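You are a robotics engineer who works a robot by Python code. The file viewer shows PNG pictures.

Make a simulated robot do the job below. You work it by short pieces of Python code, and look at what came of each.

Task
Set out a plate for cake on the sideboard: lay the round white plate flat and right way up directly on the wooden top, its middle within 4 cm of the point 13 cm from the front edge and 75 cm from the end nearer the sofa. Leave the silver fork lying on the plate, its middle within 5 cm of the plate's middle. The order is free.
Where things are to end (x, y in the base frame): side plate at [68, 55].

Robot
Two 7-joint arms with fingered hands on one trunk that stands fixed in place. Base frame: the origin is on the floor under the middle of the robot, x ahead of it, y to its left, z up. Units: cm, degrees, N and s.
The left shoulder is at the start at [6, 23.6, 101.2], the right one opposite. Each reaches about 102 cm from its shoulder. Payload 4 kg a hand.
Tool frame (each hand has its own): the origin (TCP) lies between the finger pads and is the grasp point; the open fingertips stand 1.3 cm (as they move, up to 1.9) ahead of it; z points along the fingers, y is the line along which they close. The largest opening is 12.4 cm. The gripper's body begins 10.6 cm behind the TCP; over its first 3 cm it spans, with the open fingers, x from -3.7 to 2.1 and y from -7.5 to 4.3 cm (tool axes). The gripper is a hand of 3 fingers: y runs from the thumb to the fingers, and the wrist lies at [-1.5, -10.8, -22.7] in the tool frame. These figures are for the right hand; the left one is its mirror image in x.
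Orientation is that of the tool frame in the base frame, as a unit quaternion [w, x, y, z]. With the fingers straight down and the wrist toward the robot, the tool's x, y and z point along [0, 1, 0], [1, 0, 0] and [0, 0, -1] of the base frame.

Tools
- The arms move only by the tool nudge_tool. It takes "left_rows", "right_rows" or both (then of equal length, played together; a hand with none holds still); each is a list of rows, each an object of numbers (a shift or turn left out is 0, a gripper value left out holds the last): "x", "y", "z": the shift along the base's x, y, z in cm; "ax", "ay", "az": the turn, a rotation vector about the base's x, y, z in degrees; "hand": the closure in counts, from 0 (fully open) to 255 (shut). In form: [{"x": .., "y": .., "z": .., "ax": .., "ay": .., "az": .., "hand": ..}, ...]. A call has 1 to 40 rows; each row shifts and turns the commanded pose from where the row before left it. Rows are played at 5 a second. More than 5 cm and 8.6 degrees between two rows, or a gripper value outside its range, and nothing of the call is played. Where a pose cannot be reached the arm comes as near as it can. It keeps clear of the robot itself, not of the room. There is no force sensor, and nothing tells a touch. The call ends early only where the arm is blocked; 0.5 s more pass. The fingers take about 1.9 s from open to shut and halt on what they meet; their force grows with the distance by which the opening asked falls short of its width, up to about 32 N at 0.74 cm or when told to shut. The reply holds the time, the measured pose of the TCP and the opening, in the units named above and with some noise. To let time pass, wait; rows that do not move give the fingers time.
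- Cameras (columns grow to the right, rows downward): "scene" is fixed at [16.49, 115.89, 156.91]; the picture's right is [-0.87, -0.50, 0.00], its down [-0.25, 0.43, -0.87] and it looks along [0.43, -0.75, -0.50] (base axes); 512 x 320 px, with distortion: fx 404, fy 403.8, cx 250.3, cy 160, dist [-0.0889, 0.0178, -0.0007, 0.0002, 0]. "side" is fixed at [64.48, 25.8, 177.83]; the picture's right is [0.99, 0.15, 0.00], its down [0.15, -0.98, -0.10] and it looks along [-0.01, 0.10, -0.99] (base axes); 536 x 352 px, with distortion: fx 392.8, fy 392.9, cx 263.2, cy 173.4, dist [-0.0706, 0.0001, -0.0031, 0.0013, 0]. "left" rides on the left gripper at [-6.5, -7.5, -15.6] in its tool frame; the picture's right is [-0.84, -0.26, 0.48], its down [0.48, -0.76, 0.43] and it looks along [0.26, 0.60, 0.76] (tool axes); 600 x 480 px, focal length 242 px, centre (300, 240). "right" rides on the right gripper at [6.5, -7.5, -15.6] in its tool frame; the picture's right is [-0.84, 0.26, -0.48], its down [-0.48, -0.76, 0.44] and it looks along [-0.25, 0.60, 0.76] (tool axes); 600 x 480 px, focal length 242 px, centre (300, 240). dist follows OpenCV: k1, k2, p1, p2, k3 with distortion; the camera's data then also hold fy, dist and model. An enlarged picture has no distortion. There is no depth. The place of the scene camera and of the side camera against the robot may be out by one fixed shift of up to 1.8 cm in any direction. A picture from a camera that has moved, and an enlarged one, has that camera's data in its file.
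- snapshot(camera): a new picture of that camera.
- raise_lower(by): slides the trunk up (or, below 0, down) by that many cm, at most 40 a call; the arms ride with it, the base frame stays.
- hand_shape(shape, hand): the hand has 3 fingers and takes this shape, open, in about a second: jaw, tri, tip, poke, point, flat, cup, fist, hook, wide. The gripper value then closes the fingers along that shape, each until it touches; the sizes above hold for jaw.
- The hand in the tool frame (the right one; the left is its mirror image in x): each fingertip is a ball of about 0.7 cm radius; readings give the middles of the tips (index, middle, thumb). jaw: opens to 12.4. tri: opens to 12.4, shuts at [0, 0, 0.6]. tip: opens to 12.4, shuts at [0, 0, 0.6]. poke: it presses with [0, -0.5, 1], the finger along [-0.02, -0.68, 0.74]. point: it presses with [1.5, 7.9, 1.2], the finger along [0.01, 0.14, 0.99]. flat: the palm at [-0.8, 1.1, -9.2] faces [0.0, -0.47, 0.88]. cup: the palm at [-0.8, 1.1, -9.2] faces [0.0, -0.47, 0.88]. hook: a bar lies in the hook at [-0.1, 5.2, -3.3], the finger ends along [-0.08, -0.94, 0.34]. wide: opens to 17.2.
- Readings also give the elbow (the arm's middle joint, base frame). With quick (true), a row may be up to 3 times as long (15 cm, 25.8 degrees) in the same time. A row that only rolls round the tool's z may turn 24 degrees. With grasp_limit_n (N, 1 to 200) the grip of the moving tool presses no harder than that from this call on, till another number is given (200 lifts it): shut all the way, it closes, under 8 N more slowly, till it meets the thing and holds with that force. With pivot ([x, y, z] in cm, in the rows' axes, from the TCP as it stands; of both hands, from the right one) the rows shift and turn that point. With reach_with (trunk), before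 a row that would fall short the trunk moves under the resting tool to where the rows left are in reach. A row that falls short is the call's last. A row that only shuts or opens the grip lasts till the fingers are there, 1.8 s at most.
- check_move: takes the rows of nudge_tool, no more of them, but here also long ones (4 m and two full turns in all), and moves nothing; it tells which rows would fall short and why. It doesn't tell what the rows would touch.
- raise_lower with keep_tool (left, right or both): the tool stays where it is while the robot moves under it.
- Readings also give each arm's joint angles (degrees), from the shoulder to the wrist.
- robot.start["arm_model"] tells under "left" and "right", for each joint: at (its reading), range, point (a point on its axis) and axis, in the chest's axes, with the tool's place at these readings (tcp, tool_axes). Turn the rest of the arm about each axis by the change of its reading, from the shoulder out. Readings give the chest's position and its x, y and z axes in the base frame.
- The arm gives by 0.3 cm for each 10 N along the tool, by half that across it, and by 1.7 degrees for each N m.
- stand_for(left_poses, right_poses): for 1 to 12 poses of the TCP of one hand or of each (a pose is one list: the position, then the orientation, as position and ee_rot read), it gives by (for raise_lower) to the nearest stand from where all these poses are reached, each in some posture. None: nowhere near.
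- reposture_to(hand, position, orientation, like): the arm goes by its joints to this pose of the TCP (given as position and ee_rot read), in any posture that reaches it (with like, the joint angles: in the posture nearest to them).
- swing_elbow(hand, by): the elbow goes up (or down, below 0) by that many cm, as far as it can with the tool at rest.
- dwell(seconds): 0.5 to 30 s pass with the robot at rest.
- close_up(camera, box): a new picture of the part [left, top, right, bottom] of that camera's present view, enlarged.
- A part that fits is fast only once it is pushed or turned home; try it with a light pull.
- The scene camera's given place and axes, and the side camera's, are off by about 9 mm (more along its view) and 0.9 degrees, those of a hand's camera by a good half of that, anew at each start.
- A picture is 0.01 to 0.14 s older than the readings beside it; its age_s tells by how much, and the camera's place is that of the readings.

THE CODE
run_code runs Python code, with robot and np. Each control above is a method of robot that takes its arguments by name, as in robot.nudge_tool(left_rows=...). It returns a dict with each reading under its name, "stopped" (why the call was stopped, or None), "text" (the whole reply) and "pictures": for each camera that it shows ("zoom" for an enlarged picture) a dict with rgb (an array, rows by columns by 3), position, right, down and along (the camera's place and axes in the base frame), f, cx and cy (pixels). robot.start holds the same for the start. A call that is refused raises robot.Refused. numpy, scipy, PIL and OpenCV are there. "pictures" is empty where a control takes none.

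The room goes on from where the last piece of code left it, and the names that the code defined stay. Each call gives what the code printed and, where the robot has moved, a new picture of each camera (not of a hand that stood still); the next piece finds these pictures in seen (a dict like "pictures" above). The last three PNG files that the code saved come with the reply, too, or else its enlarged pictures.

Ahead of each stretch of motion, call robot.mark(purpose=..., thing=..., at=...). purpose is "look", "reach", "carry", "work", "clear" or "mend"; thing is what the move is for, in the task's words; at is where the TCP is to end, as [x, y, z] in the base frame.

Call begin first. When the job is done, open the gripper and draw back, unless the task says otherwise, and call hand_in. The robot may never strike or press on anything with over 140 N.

Request:
begin()

```text
The code runs in /workdir/runs/start0.
t: 0.0
left_position: [39.49, 55.56, 104.0]
left_ee_rot: [0.001, 0.707, 0.707, -0.001]
left_opening: 12.35
left_shape: jaw
left_fingertips: [[-0.76, 6.84, 0.49], [0.94, 6.91, 0.52], [0.0, -7.0, 0.17]]
left_joint angles: [27.8, -13.7, -14.0, 115.6, 13.8, 38.7, -57.0]
left_elbow: [0.52, 35.67, 139.04]
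right_position: [51.62, 7.17, 108.91]
right_ee_rot: [0.001, 0.707, 0.707, -0.002]
right_opening: 12.37
right_shape: jaw
right_fingertips: [[0.8, 6.86, 0.49], [-0.91, 6.91, 0.52], [0.03, -6.86, 0.17]]
right_joint angles: [-71.7, 23.9, -30.9, 101.8, -36.8, 47.4, 61.0]
right_elbow: [14.37, -19.05, 140.22]
trunk travel left (down, up): [-37.5, 21.5]
chest position: [0.09, 0.11, 101.22]
chest axes: [[1.0, 0.0, -0.0009], [0.0, 1.0, -0.0011], [0.0009, 0.0011, 1.0]]
at 0 s; pictures: scene, right, left, side
```

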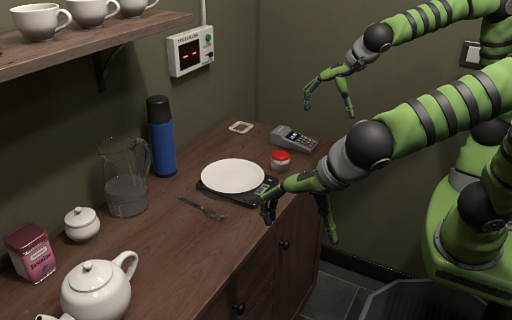

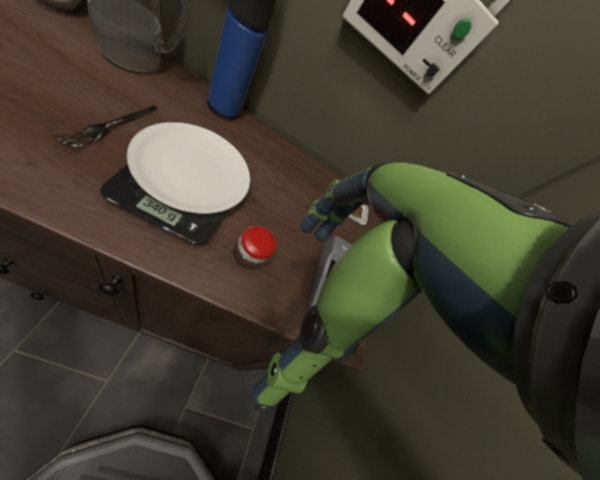

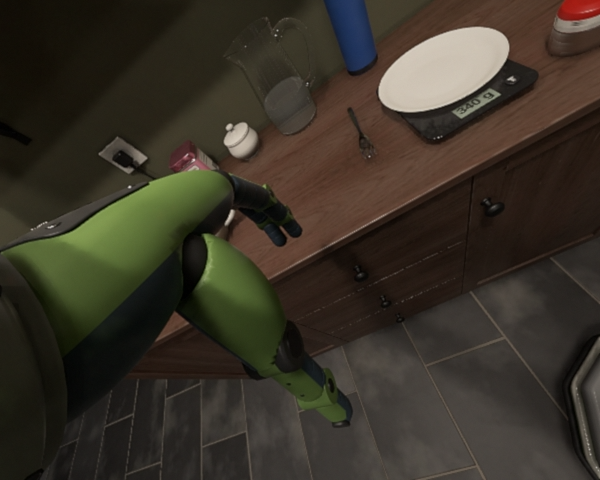

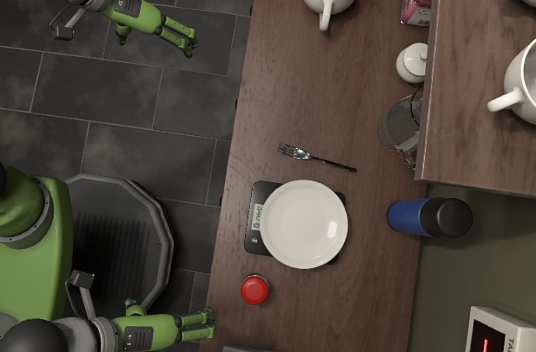

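```python
import json, numpy as np, cv2
from PIL import Image
S=robot.start
print(S.keys())
for k,p in S['pictures'].items():
    print(k,{a:(b if a!='rgb' else b.shape) for a,b in p.items()})
print(S['arm_model'])
z1=robot.close_up(camera='side',box=[230,120,380,290])
z2=robot.close_up(camera='scene',box=[160,140,300,230])
print(z1['text'])
```

```text
dict_keys(['stopped', 'text', 't', 'left_position', 'left_ee_rot', 'left_opening', 'left_shape', 'left_fingertips', 'left_joint angles', 'left_elbow', 'right_position', 'right_ee_rot', 'right_opening', 'right_shape', 'right_fingertips', 'right_joint angles', 'right_elbow', 'trunk travel left (down, up)', 'chest position', 'chest axes', 'pictures', 'arm_model'])
scene {'position': array([ 16.49, 115.89, 156.91]), 'right': array([-0.8659, -0.5002,  0.    ]), 'down': array([-0.2486,  0.4303, -0.8678]), 'along': array([ 0.4341, -0.7514, -0.497 ]), 'f': 404.0, 'cx': 250.3, 'cy': 160.0, 'fy': 403.8, 'dist': array([-0.0889,  0.0178, -0.0007,  0.0002,  0.    ]), 'model': 'radial', 'age_s': 0.044, 'rgb': (320, 512, 3)}
right {'position': array([ 44.13,  13.7 , 124.45]), 'right': array([ 0.2559, -0.8367,  0.4841]), 'down': array([-0.7609, -0.4833, -0.4331]), 'along': array([ 0.5964, -0.2574, -0.7603]), 'f': 242.3, 'cx': 300.0, 'cy': 240.0, 'age_s': 0.034, 'rgb': (480, 600, 3)}
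left {'position': array([ 32.02,  48.88, 119.5 ]), 'right': array([-0.2575, -0.8382, -0.4808]), 'down': array([-0.7599,  0.4829, -0.435 ]), 'along': array([ 0.5968,  0.2534, -0.7613]), 'f': 242.3, 'cx': 300.0, 'cy': 240.0, 'age_s': 0.025, 'rgb': (480, 600, 3)}
side {'position': array([ 64.48,  25.8 , 177.83]), 'right': array([0.9887, 0.1502, 0.    ]), 'down': array([ 0.1494, -0.9837, -0.1001]), 'along': array([-0.015,  0.099, -0.995]), 'f': 392.8, 'cx': 263.2, 'cy': 173.4, 'fy': 392.9, 'dist': array([-0.0706,  0.0001, -0.0031,  0.0013,  0.    ]), 'model': 'radial', 'age_s': 0.046, 'rgb': (352, 536, 3)}
{'left': {'at': [27.76, -13.68, -13.95, 115.61, 13.76, 38.71, -57.0], 'range': [[-129.0, 129.0], [-84.0, 118.0], [-147.0, 147.0], [2.0, 147.0], [-164.0, 164.0], [-115.0, 115.0], [-172.0, 172.0]], 'point': [[5.93, 17.56, -16.11], [5.91, 23.44, 0.06], [3.41, 26.17, 11.4], [0.39, 35.25, 37.83], [9.7, 43.47, 36.23], [28.44, 56.73, 25.7], [32.65, 56.74, 20.11]], 'axis': [[-0.0008, 0.3418, 0.9398], [-0.4655, 0.8316, -0.3029], [0.2101, -0.2286, -0.9506], [-0.6591, 0.685, -0.3104], [-0.742, -0.525, 0.417], [-0.6694, 0.5452, -0.5047], [-0.6025, -0.0009, 0.7981]], 'slides': [False, False, False, False, False, False, False], 'tcp': [39.22, 55.25, 3.03], 'tool_axes': [[-0.0001, 1.0, 0.0011], [1.0, 0.0001, 0.0009], [0.0009, 0.0011, -1.0]]}, 'right': {'at': [-71.67, 23.92, -30.88, 101.77, -36.84, 47.37, 61.0], 'range': [[-129.0, 129.0], [-84.0, 118.0], [-147.0, 147.0], [2.0, 147.0], [-164.0, 164.0], [-115.0, 115.0], [-172.0, 172.0]], 'point': [[5.93, -17.76, -16.15], [5.91, -23.68, 0.01], [7.42, -23.11, 11.82], [13.83, -19.18, 38.91], [23.14, -10.82, 38.75], [40.63, 5.45, 30.55], [44.85, 5.45, 24.96]], 'axis': [[0.0008, 0.344, -0.939], [-0.9494, 0.2953, 0.1073], [0.1267, 0.0471, 0.9908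], [-0.6673, 0.7431, 0.05], [0.6927, 0.6439, -0.3249], [-0.6981, 0.4855, -0.5262], [0.6024, 0.0009, -0.7982]], 'slides': [False, False, False, False, False, False, False], 'tcp': [51.41, 6.98, 7.88], 'tool_axes': [[0.0, 1.0, 0.0012], [1.0, 0.0, 0.0007], [0.0007, 0.0012, -1.0]]}}
2.04 times; it has an f, cx and cy of its own
at 0 s; pictures: 002_zoom.png, 003_zoom.png
```

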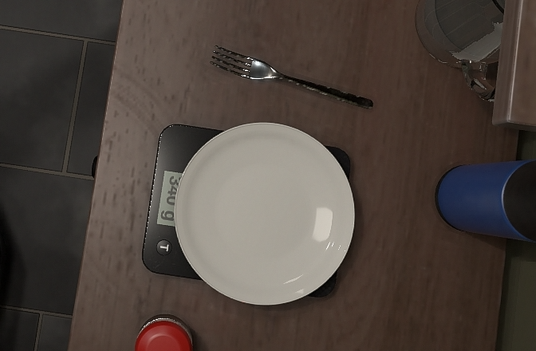

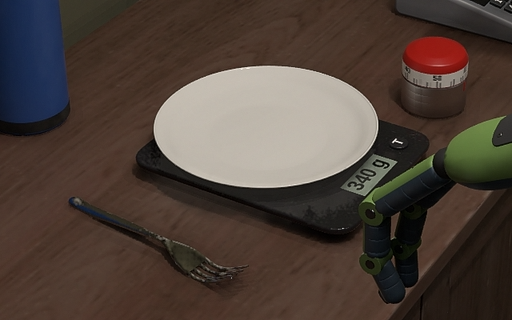

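```python
import os
def ray(p,u,v):
    f=p['f']; fy=p.get('fy',f)
    if p.get('dist') is not None:
        K=np.array([[f,0,p['cx']],[0,fy,p['cy']],[0,0,1]])
        x,y=cv2.undistortPoints(np.array([[[u,v]]],float),K,np.array(p['dist'],float))[0,0]
    else:
        x,y=(u-p['cx'])/f,(v-p['cy'])/fy
    d=x*np.array(p['right'])+y*np.array(p['down'])+np.array(p['along'])
    return np.array(p['position'],float),d/np.linalg.norm(d)
def proj(p,X):
    X=np.atleast_2d(np.array(X,float))-np.array(p['position'])
    c=np.stack([X@p['right'],X@p['down'],X@p['along']],1)
    f=p['f']; fy=p.get('fy',f)
    K=np.array([[f,0,p['cx']],[0,fy,p['cy']],[0,0,1]])
    d=np.array(p['dist'],float) if p.get('dist') is not None else np.zeros(5)
    return cv2.projectPoints(c,np.zeros(3),np.zeros(3),K,d)[0][:,0]
def onz(p,u,v,z):
    o,d=ray(p,u,v); return o+d*(z-o[2])/d[2]
def tri(*obs):
    A=np.zeros((3,3));b=np.zeros(3);R=[]
    for p,u,v in obs:
        o,d=ray(p,u,v);M=np.eye(3)-np.outer(d,d);A+=M;b+=M@o;R.append((o,M))
    X=np.linalg.solve(A,b)
    return X,[round(float(np.linalg.norm(M@(X-o))),2) for o,M in R]
def Z(cam,box): 
    return robot.close_up(camera=cam,box=box)['pictures']['zoom']
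def save(p,name,s=1):
    im=Image.fromarray(p['rgb'] if isinstance(p,dict) else p)
    if s!=1: im=im.resize((int(im.width*s),int(im.height*s)),Image.LANCZOS)
    im.save(name)
P0=S['pictures']
zs=z1['pictures']['zoom']; zc=z2['pictures']['zoom']
zr=Z('right',[40,80,290,280]); zl=Z('left',[330,10,560,190])
print({k:v for k,v in zr.items() if k!='rgb'})
save(zr,'a.png',1.5);save(zl,'b.png',1.5);save(zc,'c.png',2)
```

```text
{'position': array([ 44.13,  13.7 , 124.45]), 'right': array([ 0.2559, -0.8367,  0.4841]), 'down': array([-0.7609, -0.4833, -0.4331]), 'along': array([ 0.5964, -0.2574, -0.7603]), 'f': 581.6, 'cx': 624.0, 'cy': 384.0, 'age_s': 0.034}
at 0 s; pictures: a.png, b.png, c.png
```

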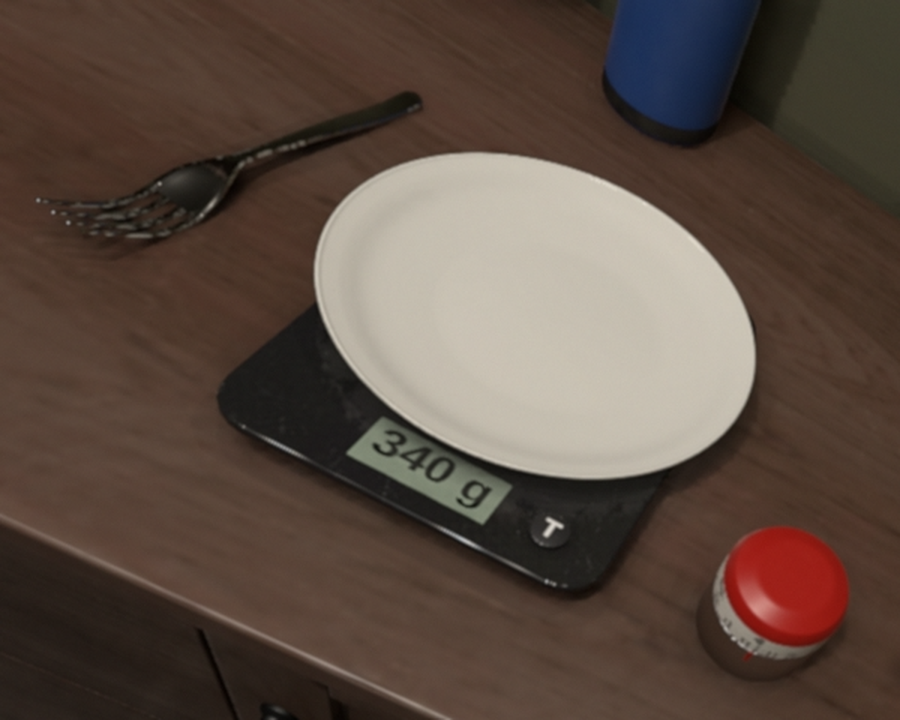

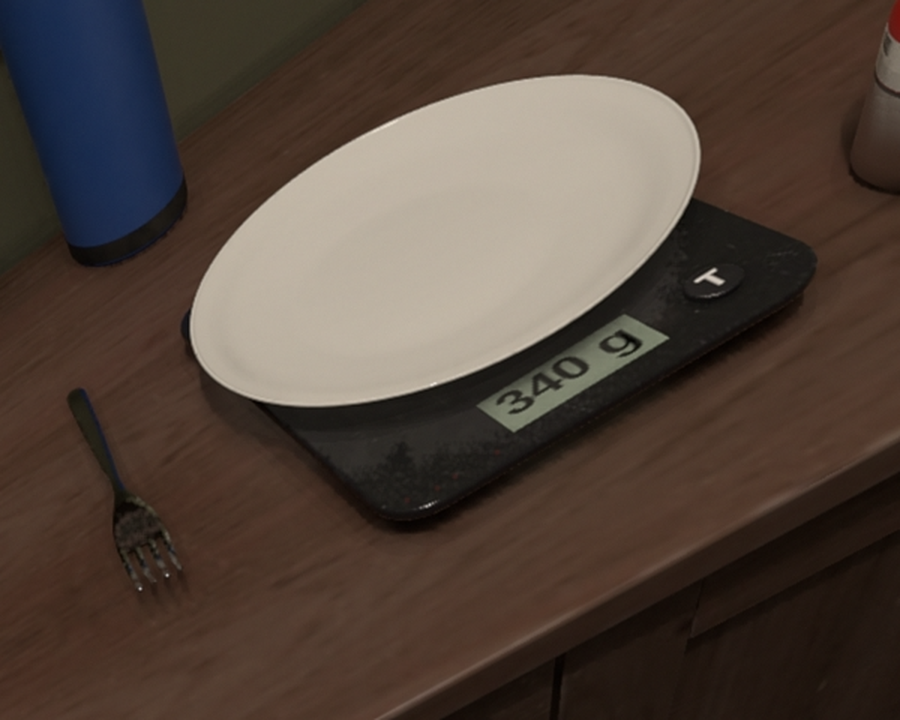

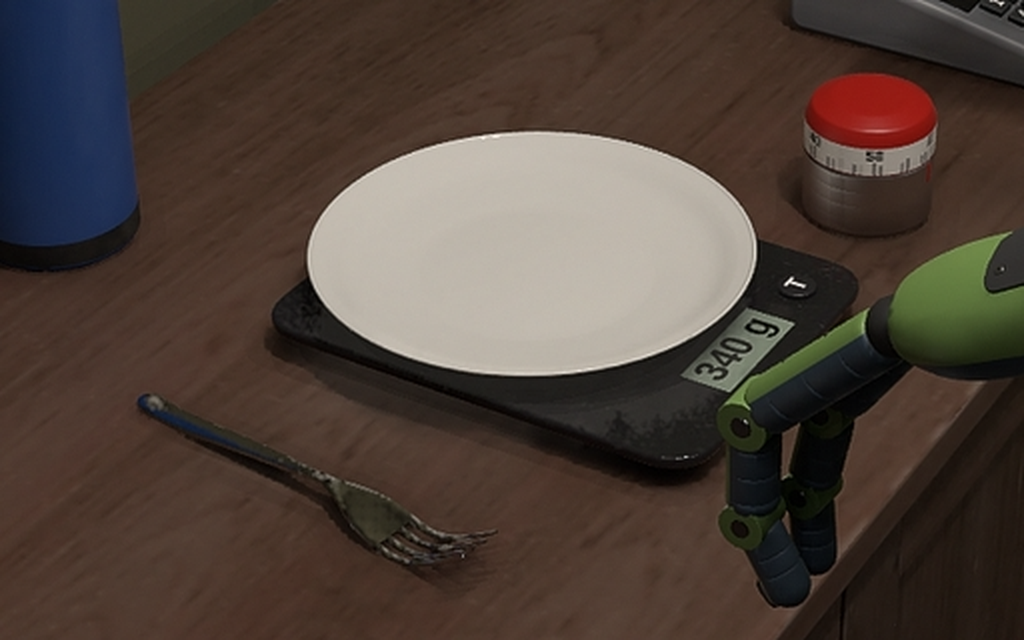

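```python
save(zs,'a.png',2)
from scipy.optimize import least_squares
def rim(p,seed):
    g=p['rgb'].astype(float).mean(2)
    v=g[seed[1],seed[0]]
    m=(g>v*0.68).astype(np.uint8)
    m=cv2.morphologyEx(m,cv2.MORPH_OPEN,np.ones((3,3)))
    n,l=cv2.connectedComponents(m)
    m=(l==l[seed[1],seed[0]]).astype(np.uint8)
    c=max(cv2.findContours(m,cv2.RETR_EXTERNAL,cv2.CHAIN_APPROX_NONE)[0],key=len)[:,0].astype(float)
    # robust ellipse
    k=c
    for i in range(6):
        e=cv2.fitEllipse(k.astype(np.float32))
        (x,y),(a,b),t=e;t=np.radians(t)
        q=(c-[x,y])@np.array([[np.cos(t),-np.sin(t)],[np.sin(t),np.cos(t)]])
        r=np.hypot(q[:,0]/a*2,q[:,1]/b*2)
        k=c[np.abs(r-1)<max(0.012,np.percentile(np.abs(r-1),75))]
    return k,e
views={'side':(zs,(265,215)),'scene':(zc,(265,125)),'right':(zr,(355,210)),'left':(zl,(300,160))}
rims={k:rim(*v) for k,v in views.items()}
for k in views:
    p=views[k][0]
    for z in (82,84,86,88):
        pts=np.array([onz(p,u,v,z) for u,v in rims[k][0][::4]])
        r=least_squares(lambda q:np.hypot(pts[:,0]-q[0],pts[:,1]-q[1])-q[2],[70,15,9])
        print(k,z,r.x.round(2),np.std(r.fun).round(3))
```

```text
side 82 [74.55 24.66 10.68] 0.041
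side 84 [74.34 24.68 10.45] 0.04
side 86 [74.13 24.71 10.23] 0.039
side 88 [73.92 24.73 10.01] 0.038
scene 82 [82.17 14.65 11.26] 0.114
scene 84 [80.41 17.36 10.96] 0.111
scene 86 [78.66 20.06 10.66] 0.108
scene 88 [76.91 22.76 10.36] 0.105
right 82 [80.83 26.56 11.63] 0.05
right 84 [79.1  25.96 11.09] 0.048
right 86 [77.37 25.35 10.54] 0.045
right 88 [75.65 24.74  9.99] 0.043
left 82 [83.28 20.   11.95] 0.042
left 84 [80.54 21.54 11.31] 0.04
left 86 [77.81 23.08 10.67] 0.037
left 88 [75.08 24.62 10.04] 0.035
at 0 s; pictures: a.png
```

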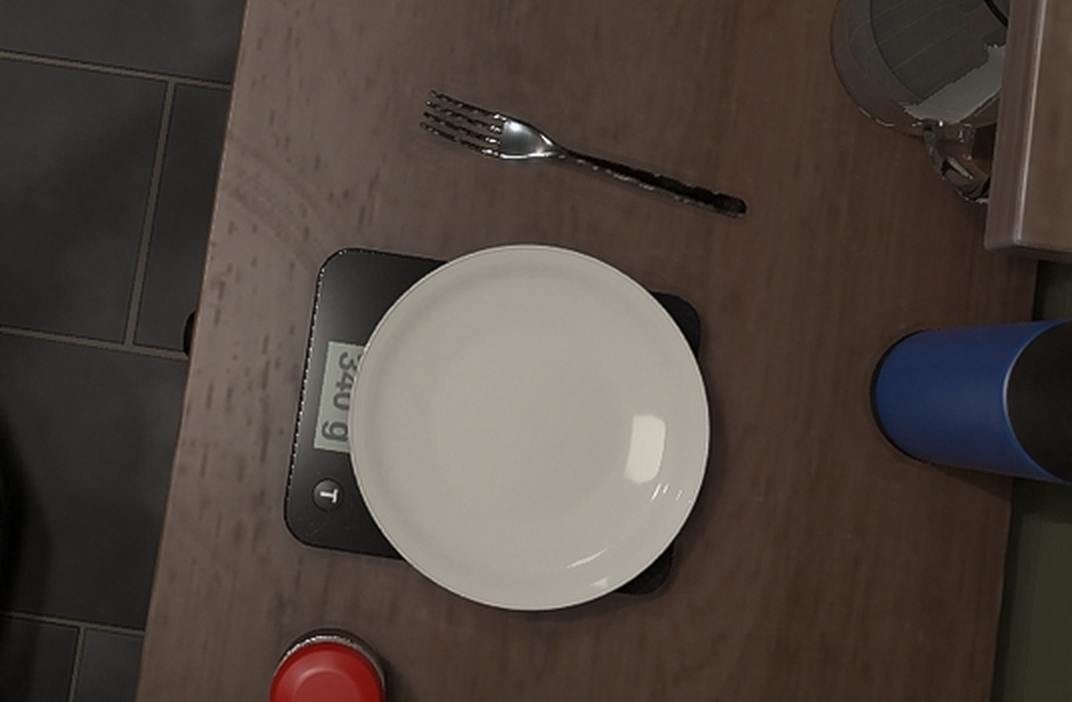

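```python
from scipy.spatial.transform import Rotation as Rot
def px(u,v,s): return ((u+0.5)/s-0.5,(v+0.5)/s-0.5)
sc={'right':1.5,'left':1.5,'scene':2,'side':2}
F={'T':dict(right=(552,528),left=(710,278),scene=(796,284),side=(327,495)),
'dNL':dict(right=(347,453),left=(514,431),side=(328,342)),
'dNR':dict(right=(484,523),left=(668,338),scene=(794,322),side=(314,448)),
'dFL':dict(right=(383,417),left=(477,405),scene=(681,376)),
'dFR':dict(right=(512,485),left=(625,315),scene=(747,308)),
'fend':dict(right=(420,101),left=(75,390),scene=(140,401),side=(745,208)),
'fneck':dict(right=(235,162),left=(121,491),scene=(330,480),side=(560,152)),
'ftine':dict(right=(40,201),left=(139,589),scene=(461,556),side=(433,93)),
}
for n,o in F.items():
    print(n,tri(*[(views[k][0],*px(*uv,sc[k])) for k,uv in o.items()]), tri(*[(views[k][0],*px(*uv,sc[k])) for k,uv in o.items() if k in('left','right')]))
a=Z('side',[100,0,220,75]); b=Z('side',[110,280,230,352]); c=Z('scene',[245,160,355,255]); d=Z('scene',[290,55,370,125])
def mark_tips(p,R):
    im=p['rgb'].copy()
    for h in('left','right'):
        q=R[h+'_ee_rot'];Rm=Rot.from_quat([*q[1:],q[0]]).as_matrix()
        for t in R[h+'_fingertips']:
            X=np.array(R[h+'_position'])+Rm@np.array(t)
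            u,v=proj(p,X)[0]
            r=0.7*p['f']/((X-p['position'])@p['along'])
            if abs(u)<5000 and abs(v)<5000 and r>0: cv2.circle(im,(int(u*8),int(v*8)),int(r*8),(255,0,0),1,cv2.LINE_AA,3)
    return im
save(np.vstack([mark_tips(a,S),mark_tips(b,S)]),'a.png',1.5)
save(np.vstack([mark_tips(c,S),mark_tips(d,S)]),'b.png',1.5)
save(np.hstack([mark_tips(P0['left'],S),mark_tips(P0['right'],S)]),'c.png',1.3)
```

```text
T (array([64.26415399, 19.35640074, 87.46113252]), [0.43, 0.67, 0.85, 0.84]) (array([64.97612212, 19.13574861, 86.31897832]), [0.25, 0.25])
dNL (array([62.80944564, 27.67813177, 86.88459684]), [0.74, 0.42, 0.63]) (array([63.71965612, 27.63398935, 86.02947461]), [0.28, 0.28])
dNR (array([63.09888886, 21.76580613, 87.14308917]), [0.43, 0.7, 0.87, 0.79]) (array([63.72772715, 21.6058404 , 86.01861886]), [0.29, 0.29])
dFL (array([66.06890184, 27.53144329, 86.5974866 ]), [0.01, 0.64, 0.64]) (array([66.12921026, 27.61702817, 86.01348346]), [0.26, 0.26])
dFR (array([66.00639048, 21.60187656, 86.69882685]), [0.05, 0.72, 0.7]) (array([66.0526648 , 21.63807042, 86.07537866]), [0.32, 0.32])
fend (array([85.91653409, 38.74471853, 85.04024346]), [0.64, 0.36, 1.16, 0.98]) (array([86.84750281, 38.60238904, 84.07935187]), [0.05, 0.05])
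fneck (array([74.60982571, 40.41878096, 86.09595876]), [0.49, 0.47, 1.09, 0.86]) (array([75.31548745, 40.4613165 , 85.12729701]), [0.12, 0.12])
ftine (array([66.90126075, 42.60844424, 86.88200546]), [0.64, 0.5, 0.85, 0.92]) (array([67.76540603, 42.7823359 , 85.76357179]), [0.21, 0.21])
at 0 s; pictures: a.png, b.png, c.png
```

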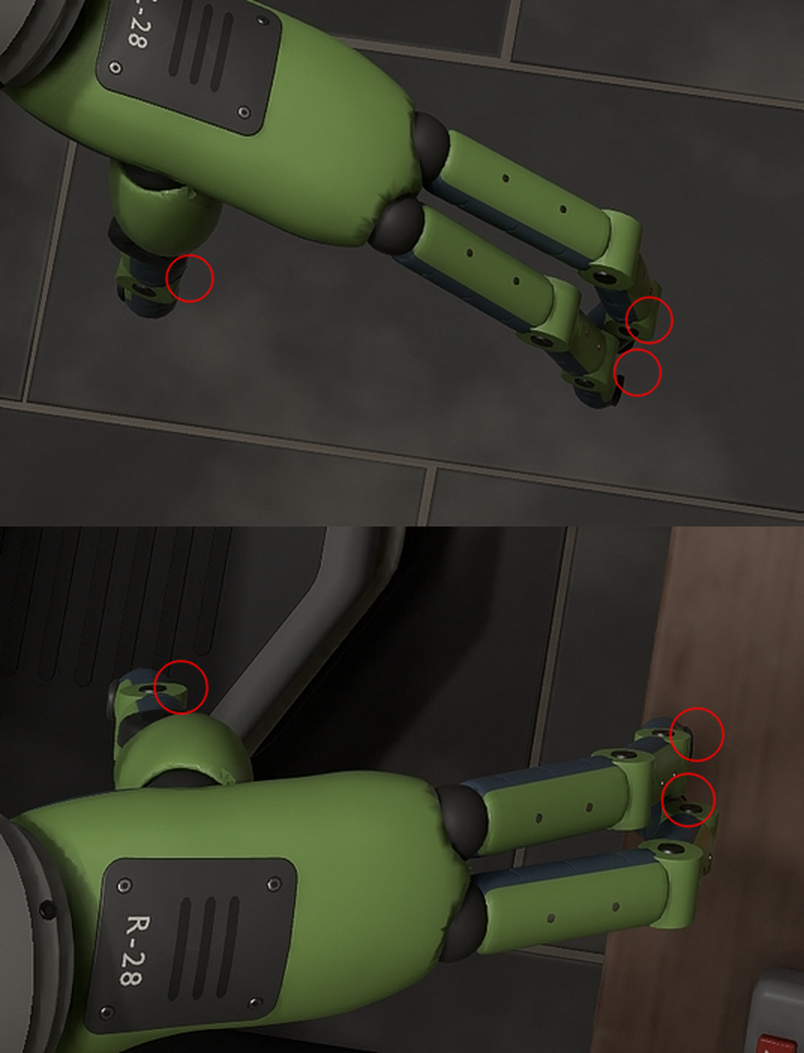

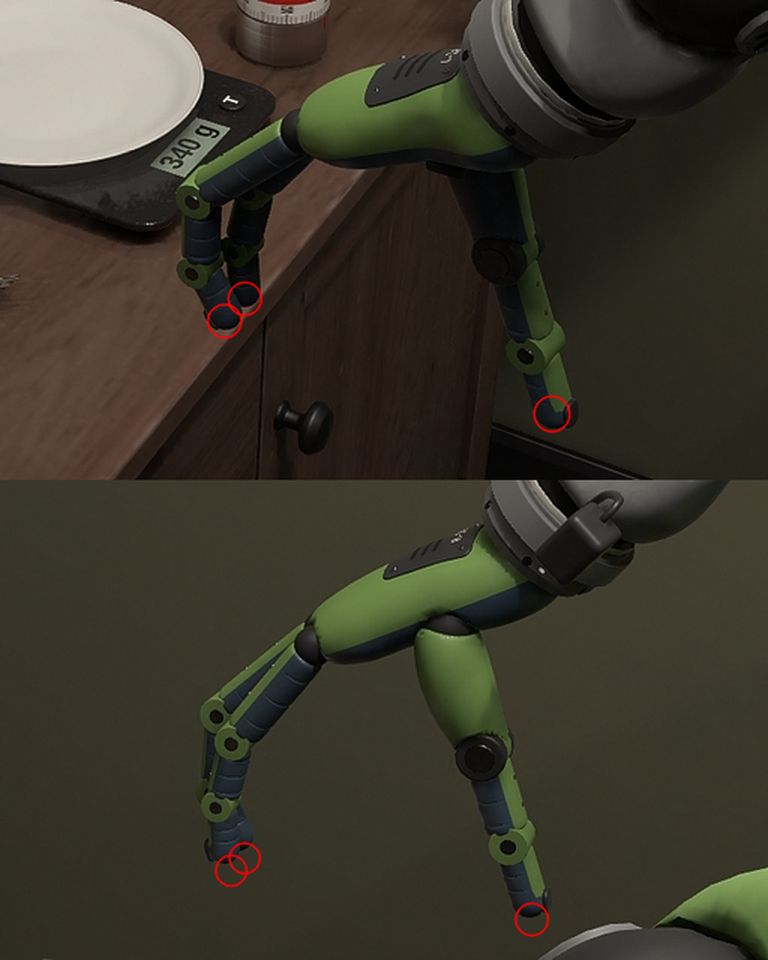

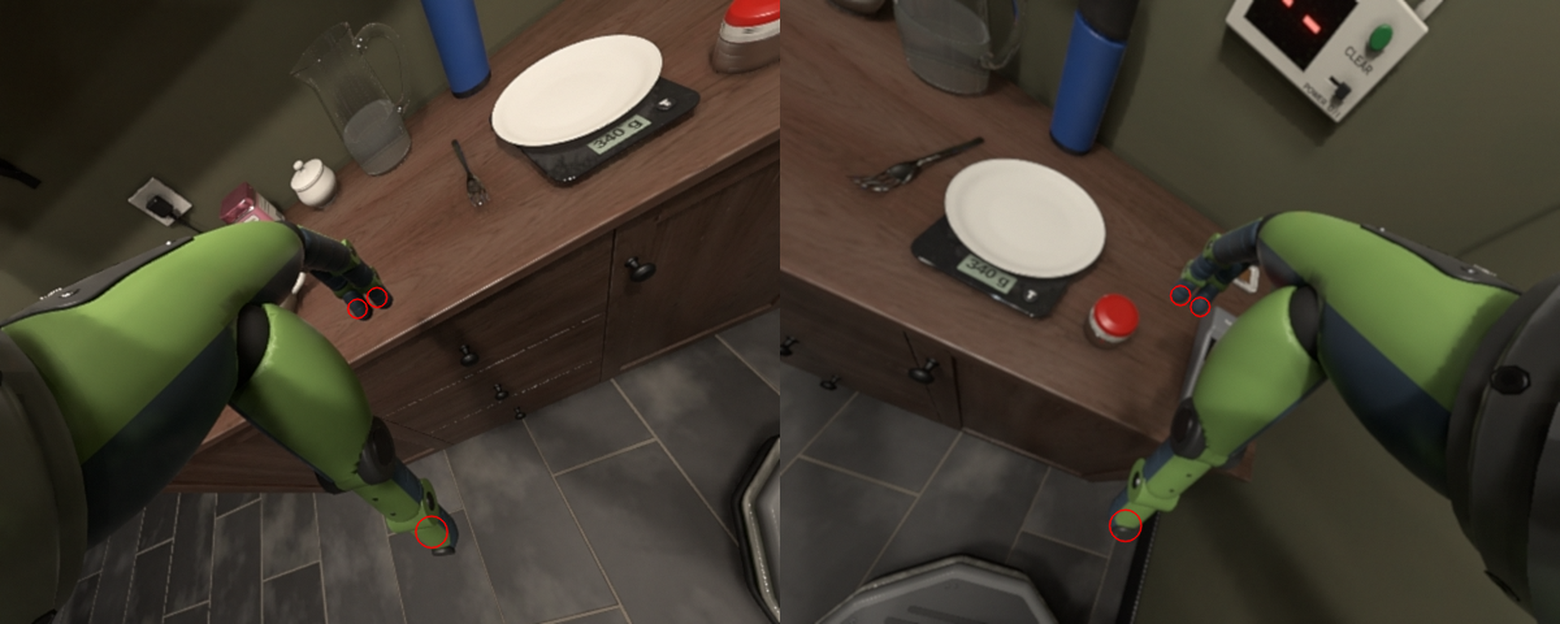

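```python
l1=Z('left',[240,190,340,270]); l2=Z('left',[290,370,390,450]); r1=Z('right',[270,190,370,270]); r2=Z('right',[220,360,320,440])
def br(im,g=0.6): return (255*(im/255.)**g).astype(np.uint8)
save(br(np.vstack([np.hstack([mark_tips(l1,S),mark_tips(l2,S)]),np.hstack([mark_tips(r1,S),mark_tips(r2,S)])])),'a.png')
e1=Z('side',[205,0,445,160]); e2=Z('scene',[0,130,300,320])
save(br(e1['rgb']),'b.png',2);save(br(e2['rgb']),'c.png',2)
```

```text
at 0 s; pictures: a.png, b.png, c.png
```

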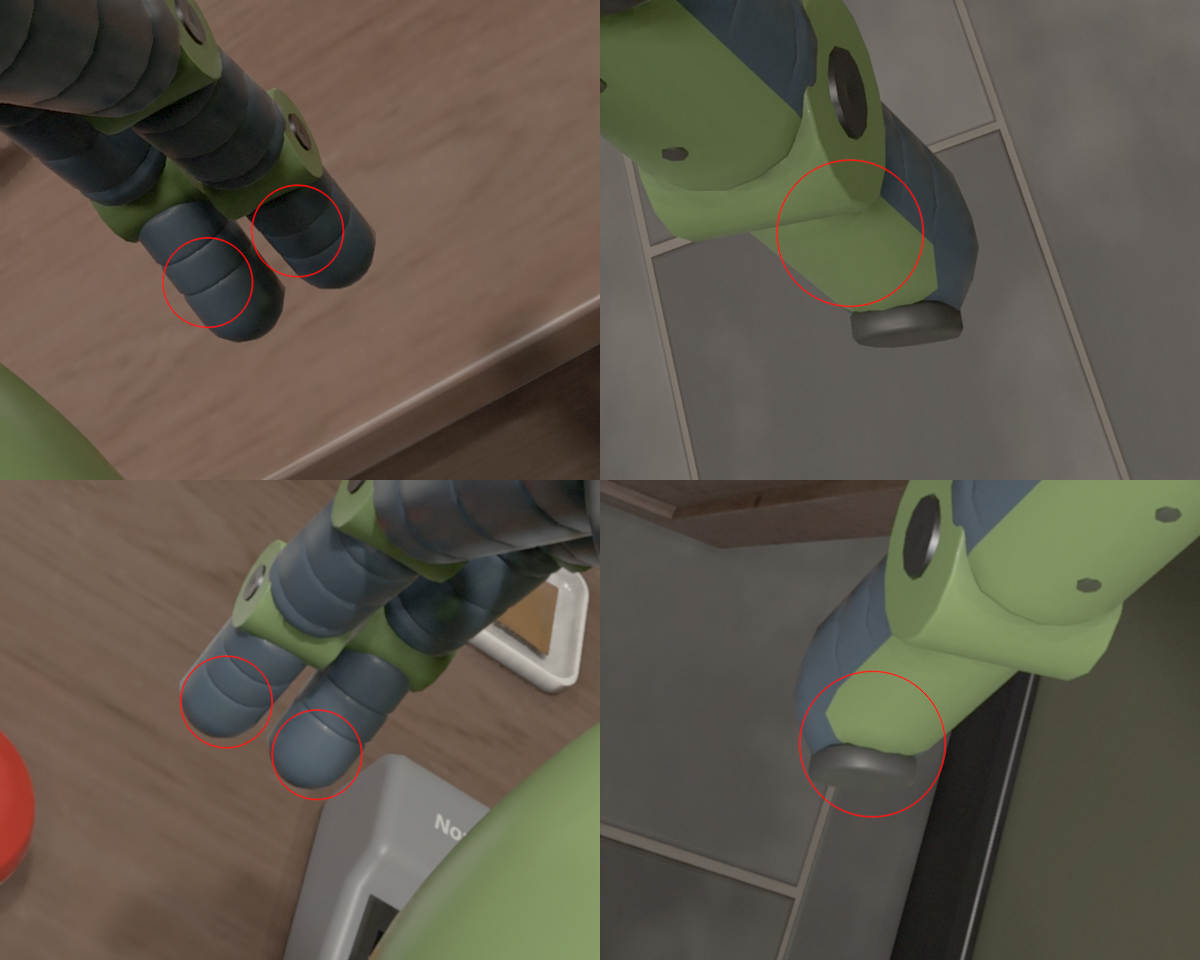

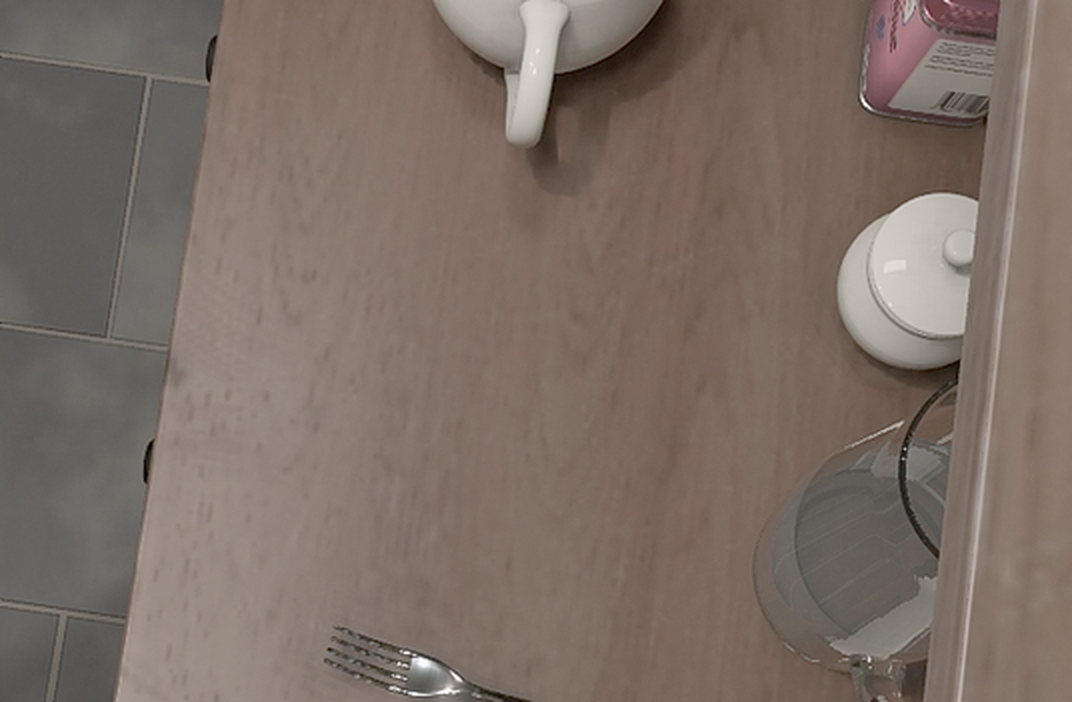

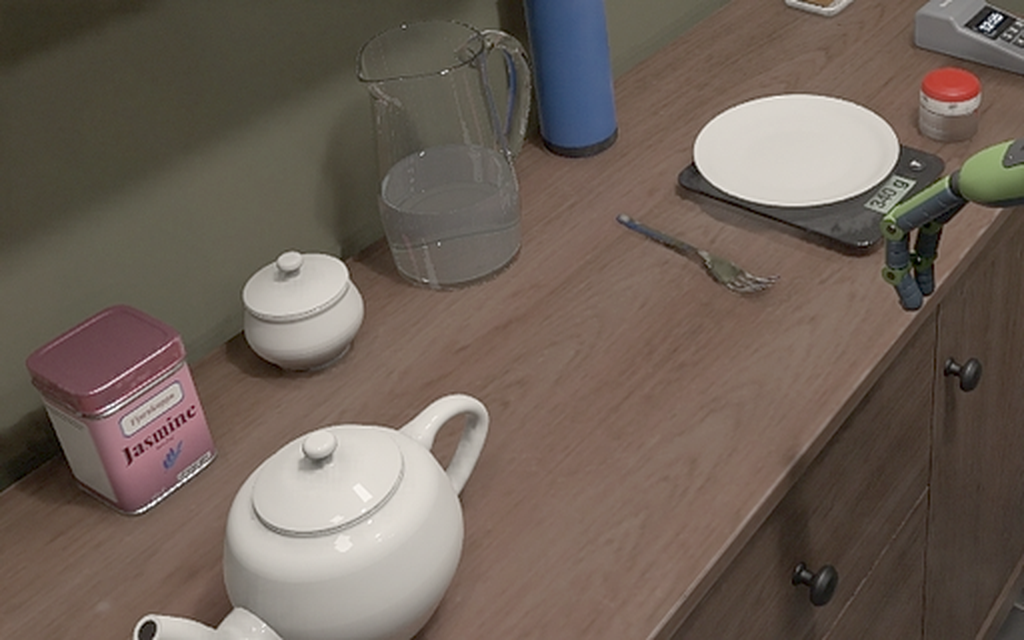

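```python
def Rq(q): return Rot.from_quat([*q[1:],q[0]]).as_matrix()
def tipsW(R,h): return np.array(R[h+'_position'])+np.array(R[h+'_fingertips'])@Rq(R[h+'_ee_rot']).T
def corr(p,c):
    # c: shift and rotvec(deg) in camera axes
    B=np.stack([p['right'],p['down'],p['along']],1).astype(float)
    B2=B@Rot.from_rotvec(np.radians(c[3:])).as_matrix()
    q=dict(p);q['position']=np.array(p['position'])+B@c[:3];q['right'],q['down'],q['along']=B2.T
    return q
TL=tipsW(S,'left');TR=tipsW(S,'right')
tipobs=[('side',a,TL[2],px(148,296,1.5),3),('side',a,TL[0],px(597,386,1.5),3),('side',b,TR[2],px(137,693-528,1.5),3),('side',b,TR[0],px(661,739-528,1.5),3),
('scene',c,TL[1],px(226,317,1.5),2.5),('scene',c,TL[0],px(246,296,1.5),2.5),('scene',c,TL[2],px(553,413,1.5),2.5),('scene',d,TR[0],px(228,846-480,1.5),2.5),('scene',d,TR[2],px(530,901-480,1.5),2.5),
('left',l1,TL[0],(330,244),6),('left',l1,TL[1],(239,297),6),('left',l2,TL[2],(905-600,255),10),
('right',r1,TR[0],(225,694-480),6),('right',r1,TR[1],(316,745-480),6),('right',r2,TR[2],(866-600,712-480),10)]
cams=['side','scene','left','right']
names=list(F)
X0=np.concatenate([np.zeros(24),np.zeros(3),[75,24.7,88.5,9.9]]+[tri(*[(views[k][0],*px(*uv,sc[k])) for k,uv in F[n].items()])[0] for n in names])
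def res(x):
    C={k:x[6*i:6*i+6] for i,k in enumerate(cams)};sh=x[24:27];pl=x[27:31];r=[]
    for k in cams:
        B=np.stack([P0[k]['right'],P0[k]['down'],P0[k]['along']],1)
        if k in('side','scene'): r+=list((C[k][:3]-B.T@sh)/np.array([.5,.5,.9]))+list(C[k][3:]/.55)
        else: r+=list(C[k][:3]/np.array([.3,.3,.45]))+list(C[k][3:]/.35)
    r+=list(sh/0.8)
    for k,p,X,uv,s in tipobs: r+=list((proj(corr(p,C[k]),X)[0]-uv)/s)
    for j,n in enumerate(names):
        X=x[31+3*j:34+3*j]
        for k,uv in F[n].items(): r+=list((proj(corr(views[k][0],C[k]),X)[0]-px(*uv,sc[k]))/(0.8 if n[0]!='f' else 1.8))
    for k in cams:
        p=corr(views[k][0],C[k]);K=rims[k][0];K=K[::len(K)//16]
        pts=np.array([onz(p,u,v,pl[2]) for u,v in K]);r+=list((np.hypot(pts[:,0]-pl[0],pts[:,1]-pl[1])-pl[3])/0.08)
    return np.array(r)
o=least_squares(res,X0);x=o.x
sd=np.sqrt(np.diag(np.linalg.inv(o.jac.T@o.jac)))
CC={k:x[6*i:6*i+6] for i,k in enumerate(cams)}
np.set_printoptions(precision=2,suppress=True)
print(o.cost,len(o.fun),CC,x[24:27]);print('plate',x[27:31],sd[27:31])
for j,n in enumerate(names): print(n,x[31+3*j:34+3*j],sd[31+3*j:34+3*j])
V={k:corr(views[k][0],CC[k]) for k in cams}
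# front edge
E1=corr(e1,CC['side']);E2=corr(e2,CC['scene'])
for z in (83,84,85):
    print(z,[onz(V['side'],*px(*uv,2),z)[:2] for uv in[(247,0),(135,700)]],[onz(E1,*px(224,0,2),z)[:2]],[onz(V['right'],*px(*uv,1.5),z)[:2] for uv in[(0,520),(440,717)]],[onz(V['left'],*px(*uv,1.5),z)[:2] for uv in[(385,715),(898,435)]])
print('teapot handle',tri((E1,*px(525,135,2)),(E2,*px(478,405,2))))
```

```text
28.445834239856165 182 {'side': array([ 0.93,  0.46, -0.29,  0.44,  0.24,  0.31]), 'scene': array([-0.63, -0.96,  0.6 , -0.87,  0.4 , -0.16]), 'left': array([-0.47, -0.3 , -0.19, -0.06, -0.06, -0.03]), 'right': array([ 0.2 ,  0.23, -0.47,  0.31, -0.56,  0.15])} [ 0.83 -0.34  0.4 ]
plate [75.07 25.08 88.67  9.97] [0.12 0.07 0.12 0.03]
T [64.71 19.58 86.95] [0.1  0.07 0.12]
dNL [63.44 28.04 86.72] [0.1  0.07 0.13]
dNR [63.49 22.02 86.67] [0.09 0.07 0.12]
dFL [65.83 28.03 86.7 ] [0.1  0.07 0.12]
dFR [65.8  22.06 86.7 ] [0.1  0.07 0.13]
fend [86.39 39.1  84.85] [0.21 0.11 0.19]
fneck [74.96 40.86 85.96] [0.16 0.1  0.17]
ftine [67.25 43.07 86.74] [0.13 0.09 0.16]
83 [array([55.44, 47.88]), array([55.32,  6.14])] [array([55.36, 80.6 ])] [array([56.09, 36.6 ]), array([56.15, 19.36])] [array([56.8 , 37.63]), array([56.73, 18.26])]
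84 [array([55.55, 47.64]), array([55.43,  6.34])] [array([55.46, 80.02])] [array([55.8 , 36.05]), array([55.85, 19.22])] [array([56.13, 37.94]), array([56.07, 19.09])]
85 [array([55.65, 47.41]), array([55.54,  6.54])] [array([55.57, 79.44])] [array([55.5, 35.5]), array([55.55, 19.08])] [array([55.47, 38.25]), array([55.41, 19.93])]
teapot handle (array([73.39, 69.83, 92.61]), [0.01, 0.01])
at 0 s; pictures: none, as the robot has not moved
```

```python
def toolplane(p,u,v,R,h,xp):
    o,dv=ray(p,u,v);M=Rq(R[h+'_ee_rot']);o=M.T@(o-np.array(R[h+'_position']));dv=M.T@dv
    return o+dv*(xp-o[0])/dv[0]
D=corr(d,CC['scene']);Cc=corr(c,CC['scene'])
for n,uv,xp in [('MCP',(310,645),1.2),('PIP',(232,743),2.0),('DIP',(216,808),1.7),('tip',(228,846),.8),('tCMC',(452,628),1.0),('tMCP',(481,757),1.2),('tIP',(508,847),.9),('ttip',(530,901),0)]:
    print('R',n,toolplane(D,*px(uv[0],uv[1]-480,1.5),S,'right',xp))
for n,uv,xp in [('MCP',(292,128),1.2),('PIP',(192,200),2.0),('DIP',(192,273),1.7),('tip',(226,317),.9),('tMCP',(497,262),1.2),('tIP',(526,355),.9),('ttip',(553,413),0)]:
    print('L',n,toolplane(Cc,*px(uv[0],uv[1],1.5),S,'left',xp))
g1=Z('scene',[190,150,280,206]);g2=Z('right',[110,110,260,230]);g3=Z('side',[255,170,355,280])
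def st(im,lo,hi): return (np.clip((im.astype(float)-lo)/(hi-lo),0,1)*255).astype(np.uint8)
save(st(g1['rgb'],130,215),'a.png',2);save(st(g3['rgb'],110,190),'b.png',2)
g4=Z('scene',[210,110,330,185]);save(br(g4['rgb']),'c.png',2)
```

```text
R MCP [ 1.2   3.81 -9.77]
R PIP [ 2.    6.67 -5.05]
R DIP [ 1.7   7.29 -1.76]
R tip [0.8  6.92 0.34]
R tCMC [  1.   -2.2 -11.5]
R tMCP [ 1.2  -4.17 -6.28]
R tIP [ 0.9  -5.75 -2.42]
R ttip [ 0.   -6.79  0.22]
L MCP [ 1.2   4.22 -9.95]
L PIP [ 2.    8.03 -5.64]
L DIP [ 1.7   8.11 -1.73]
L tip [0.9  6.88 0.65]
L tMCP [ 1.2  -4.39 -6.88]
L tIP [ 0.9  -5.86 -2.8 ]
L ttip [ 0.   -6.98  0.33]
at 0 s; pictures: a.png, b.png, c.png
```

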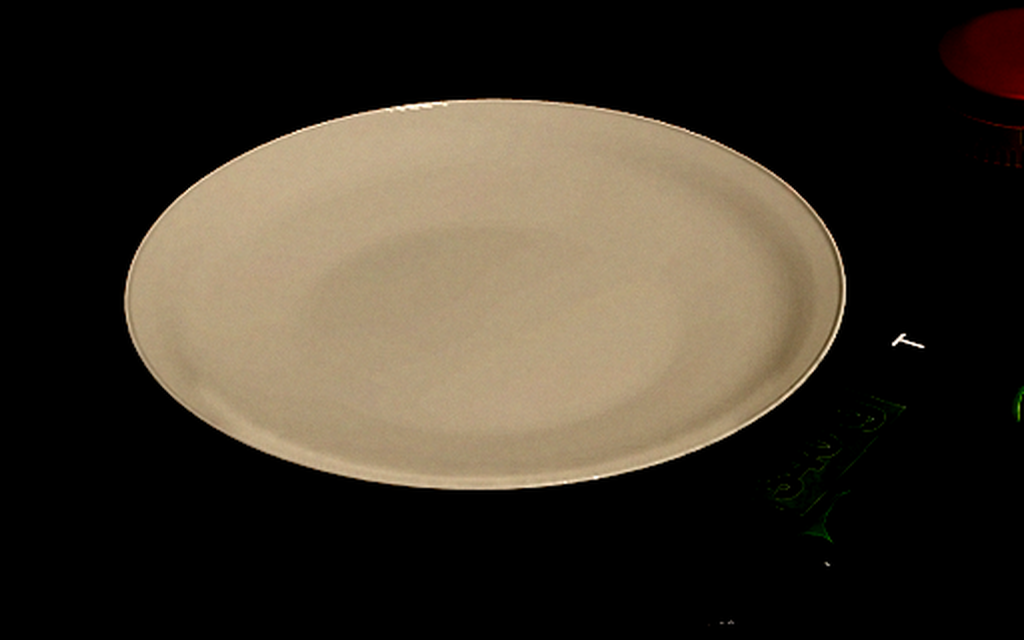

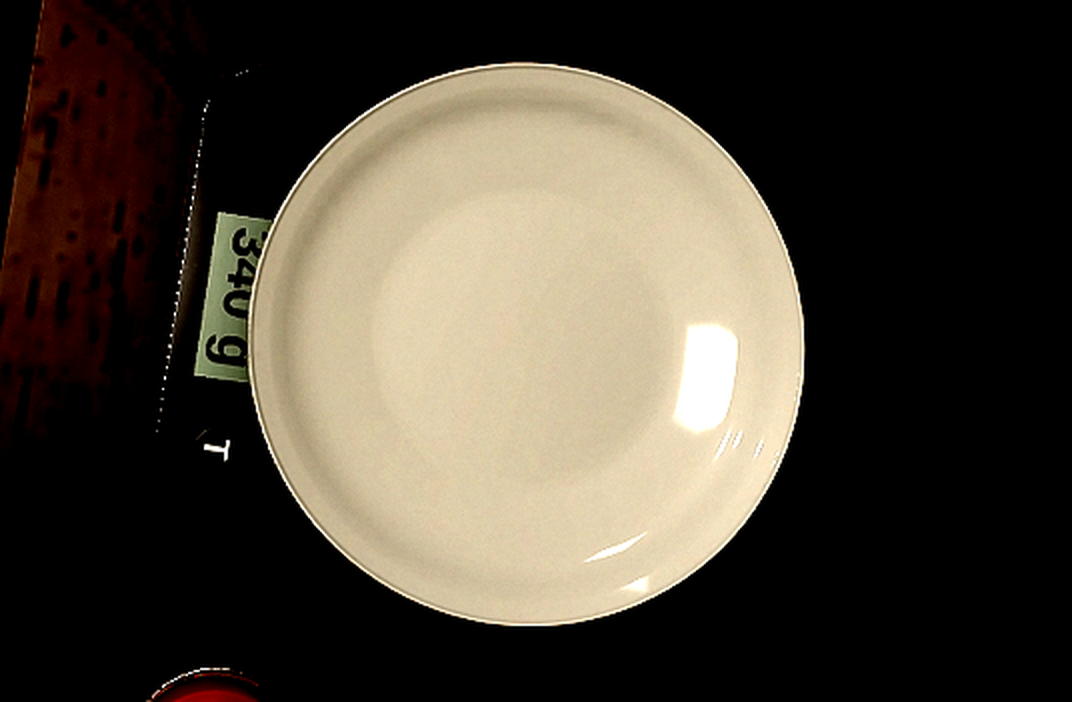

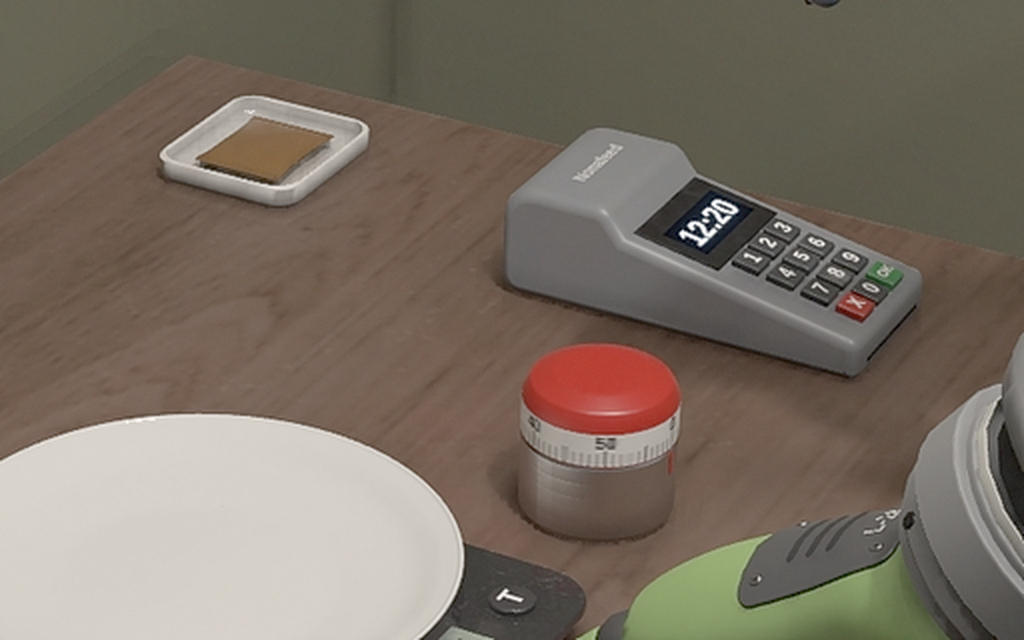

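```python
VS=V['side']
for n,uv in [('scaleL1',(365,249)),('scaleL2',(440,260)),('scaleL3',(660,293)),('scaleR',(390,558)),('scaleF',(300,400)),('scaleB',(700,330))]:
    print(n,onz(VS,*px(*uv,2),86.6))
print('jug base', [onz(E1,*px(*uv,2),88) for uv in[(755,570),(810,660),(830,455)]])
print('jug rim', tri((E1,*px(901,460,2)),(E2,*px(465,60,2))))
print('jug handle', tri((VS,*px(975,195,2)),(E2,*px(520,50,2))))
print('teapot body',[onz(E1,*px(*uv,2),91) for uv in[(435,5),(545,75),(660,5)]])
print('teapot handle',[onz(E1,*px(*uv,2),92.5) for uv in[(523,149)]])
print('shelf corner',tri((corr(P0['side'],CC['side']),416,180),(corr(P0['scene'],CC['scene']),192,13)))
f1=Z('side',[272,132,362,182]); f2=Z('scene',[170,188,234,228]); f3=Z('right',[48,90,168,160])
h1=Z('side',[40,0,140,66]); 
save(br(f1['rgb']),'a.png',2);save(np.vstack([br(f2['rgb']),cv2.resize(br(h1['rgb']),(512,336))]),'b.png',2);save(br(f3['rgb']),'c.png',1.7)
```

```text
scaleL1 [64.73 33.62 86.6 ]
scaleL2 [69.07 33.61 86.6 ]
scaleL3 [81.78 33.56 86.6 ]
scaleR [68.63 16.59 86.6 ]
scaleF [62.32 24.58 86.6 ]
scaleB [84.3  31.79 86.6 ]
jug base [array([89.47, 49.34, 88.  ]), array([92.99, 44.82, 88.  ]), array([92.83, 56.36, 88.  ])]
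jug rim (array([ 90.57,  50.47, 106.09]), [0.13, 0.13])
jug handle (array([ 94.54,  39.7 , 100.69]), [0.74, 0.74])
teapot body [array([67.7 , 77.37, 91.  ]), array([74.19, 74.25, 91.  ]), array([79.93, 79.18, 91.  ])]
teapot handle [array([73.4 , 69.11, 92.5 ])]
shelf corner (array([ 81.32,  31.71, 137.96]), [0.6, 0.6])
at 0 s; pictures: a.png, b.png, c.png
```

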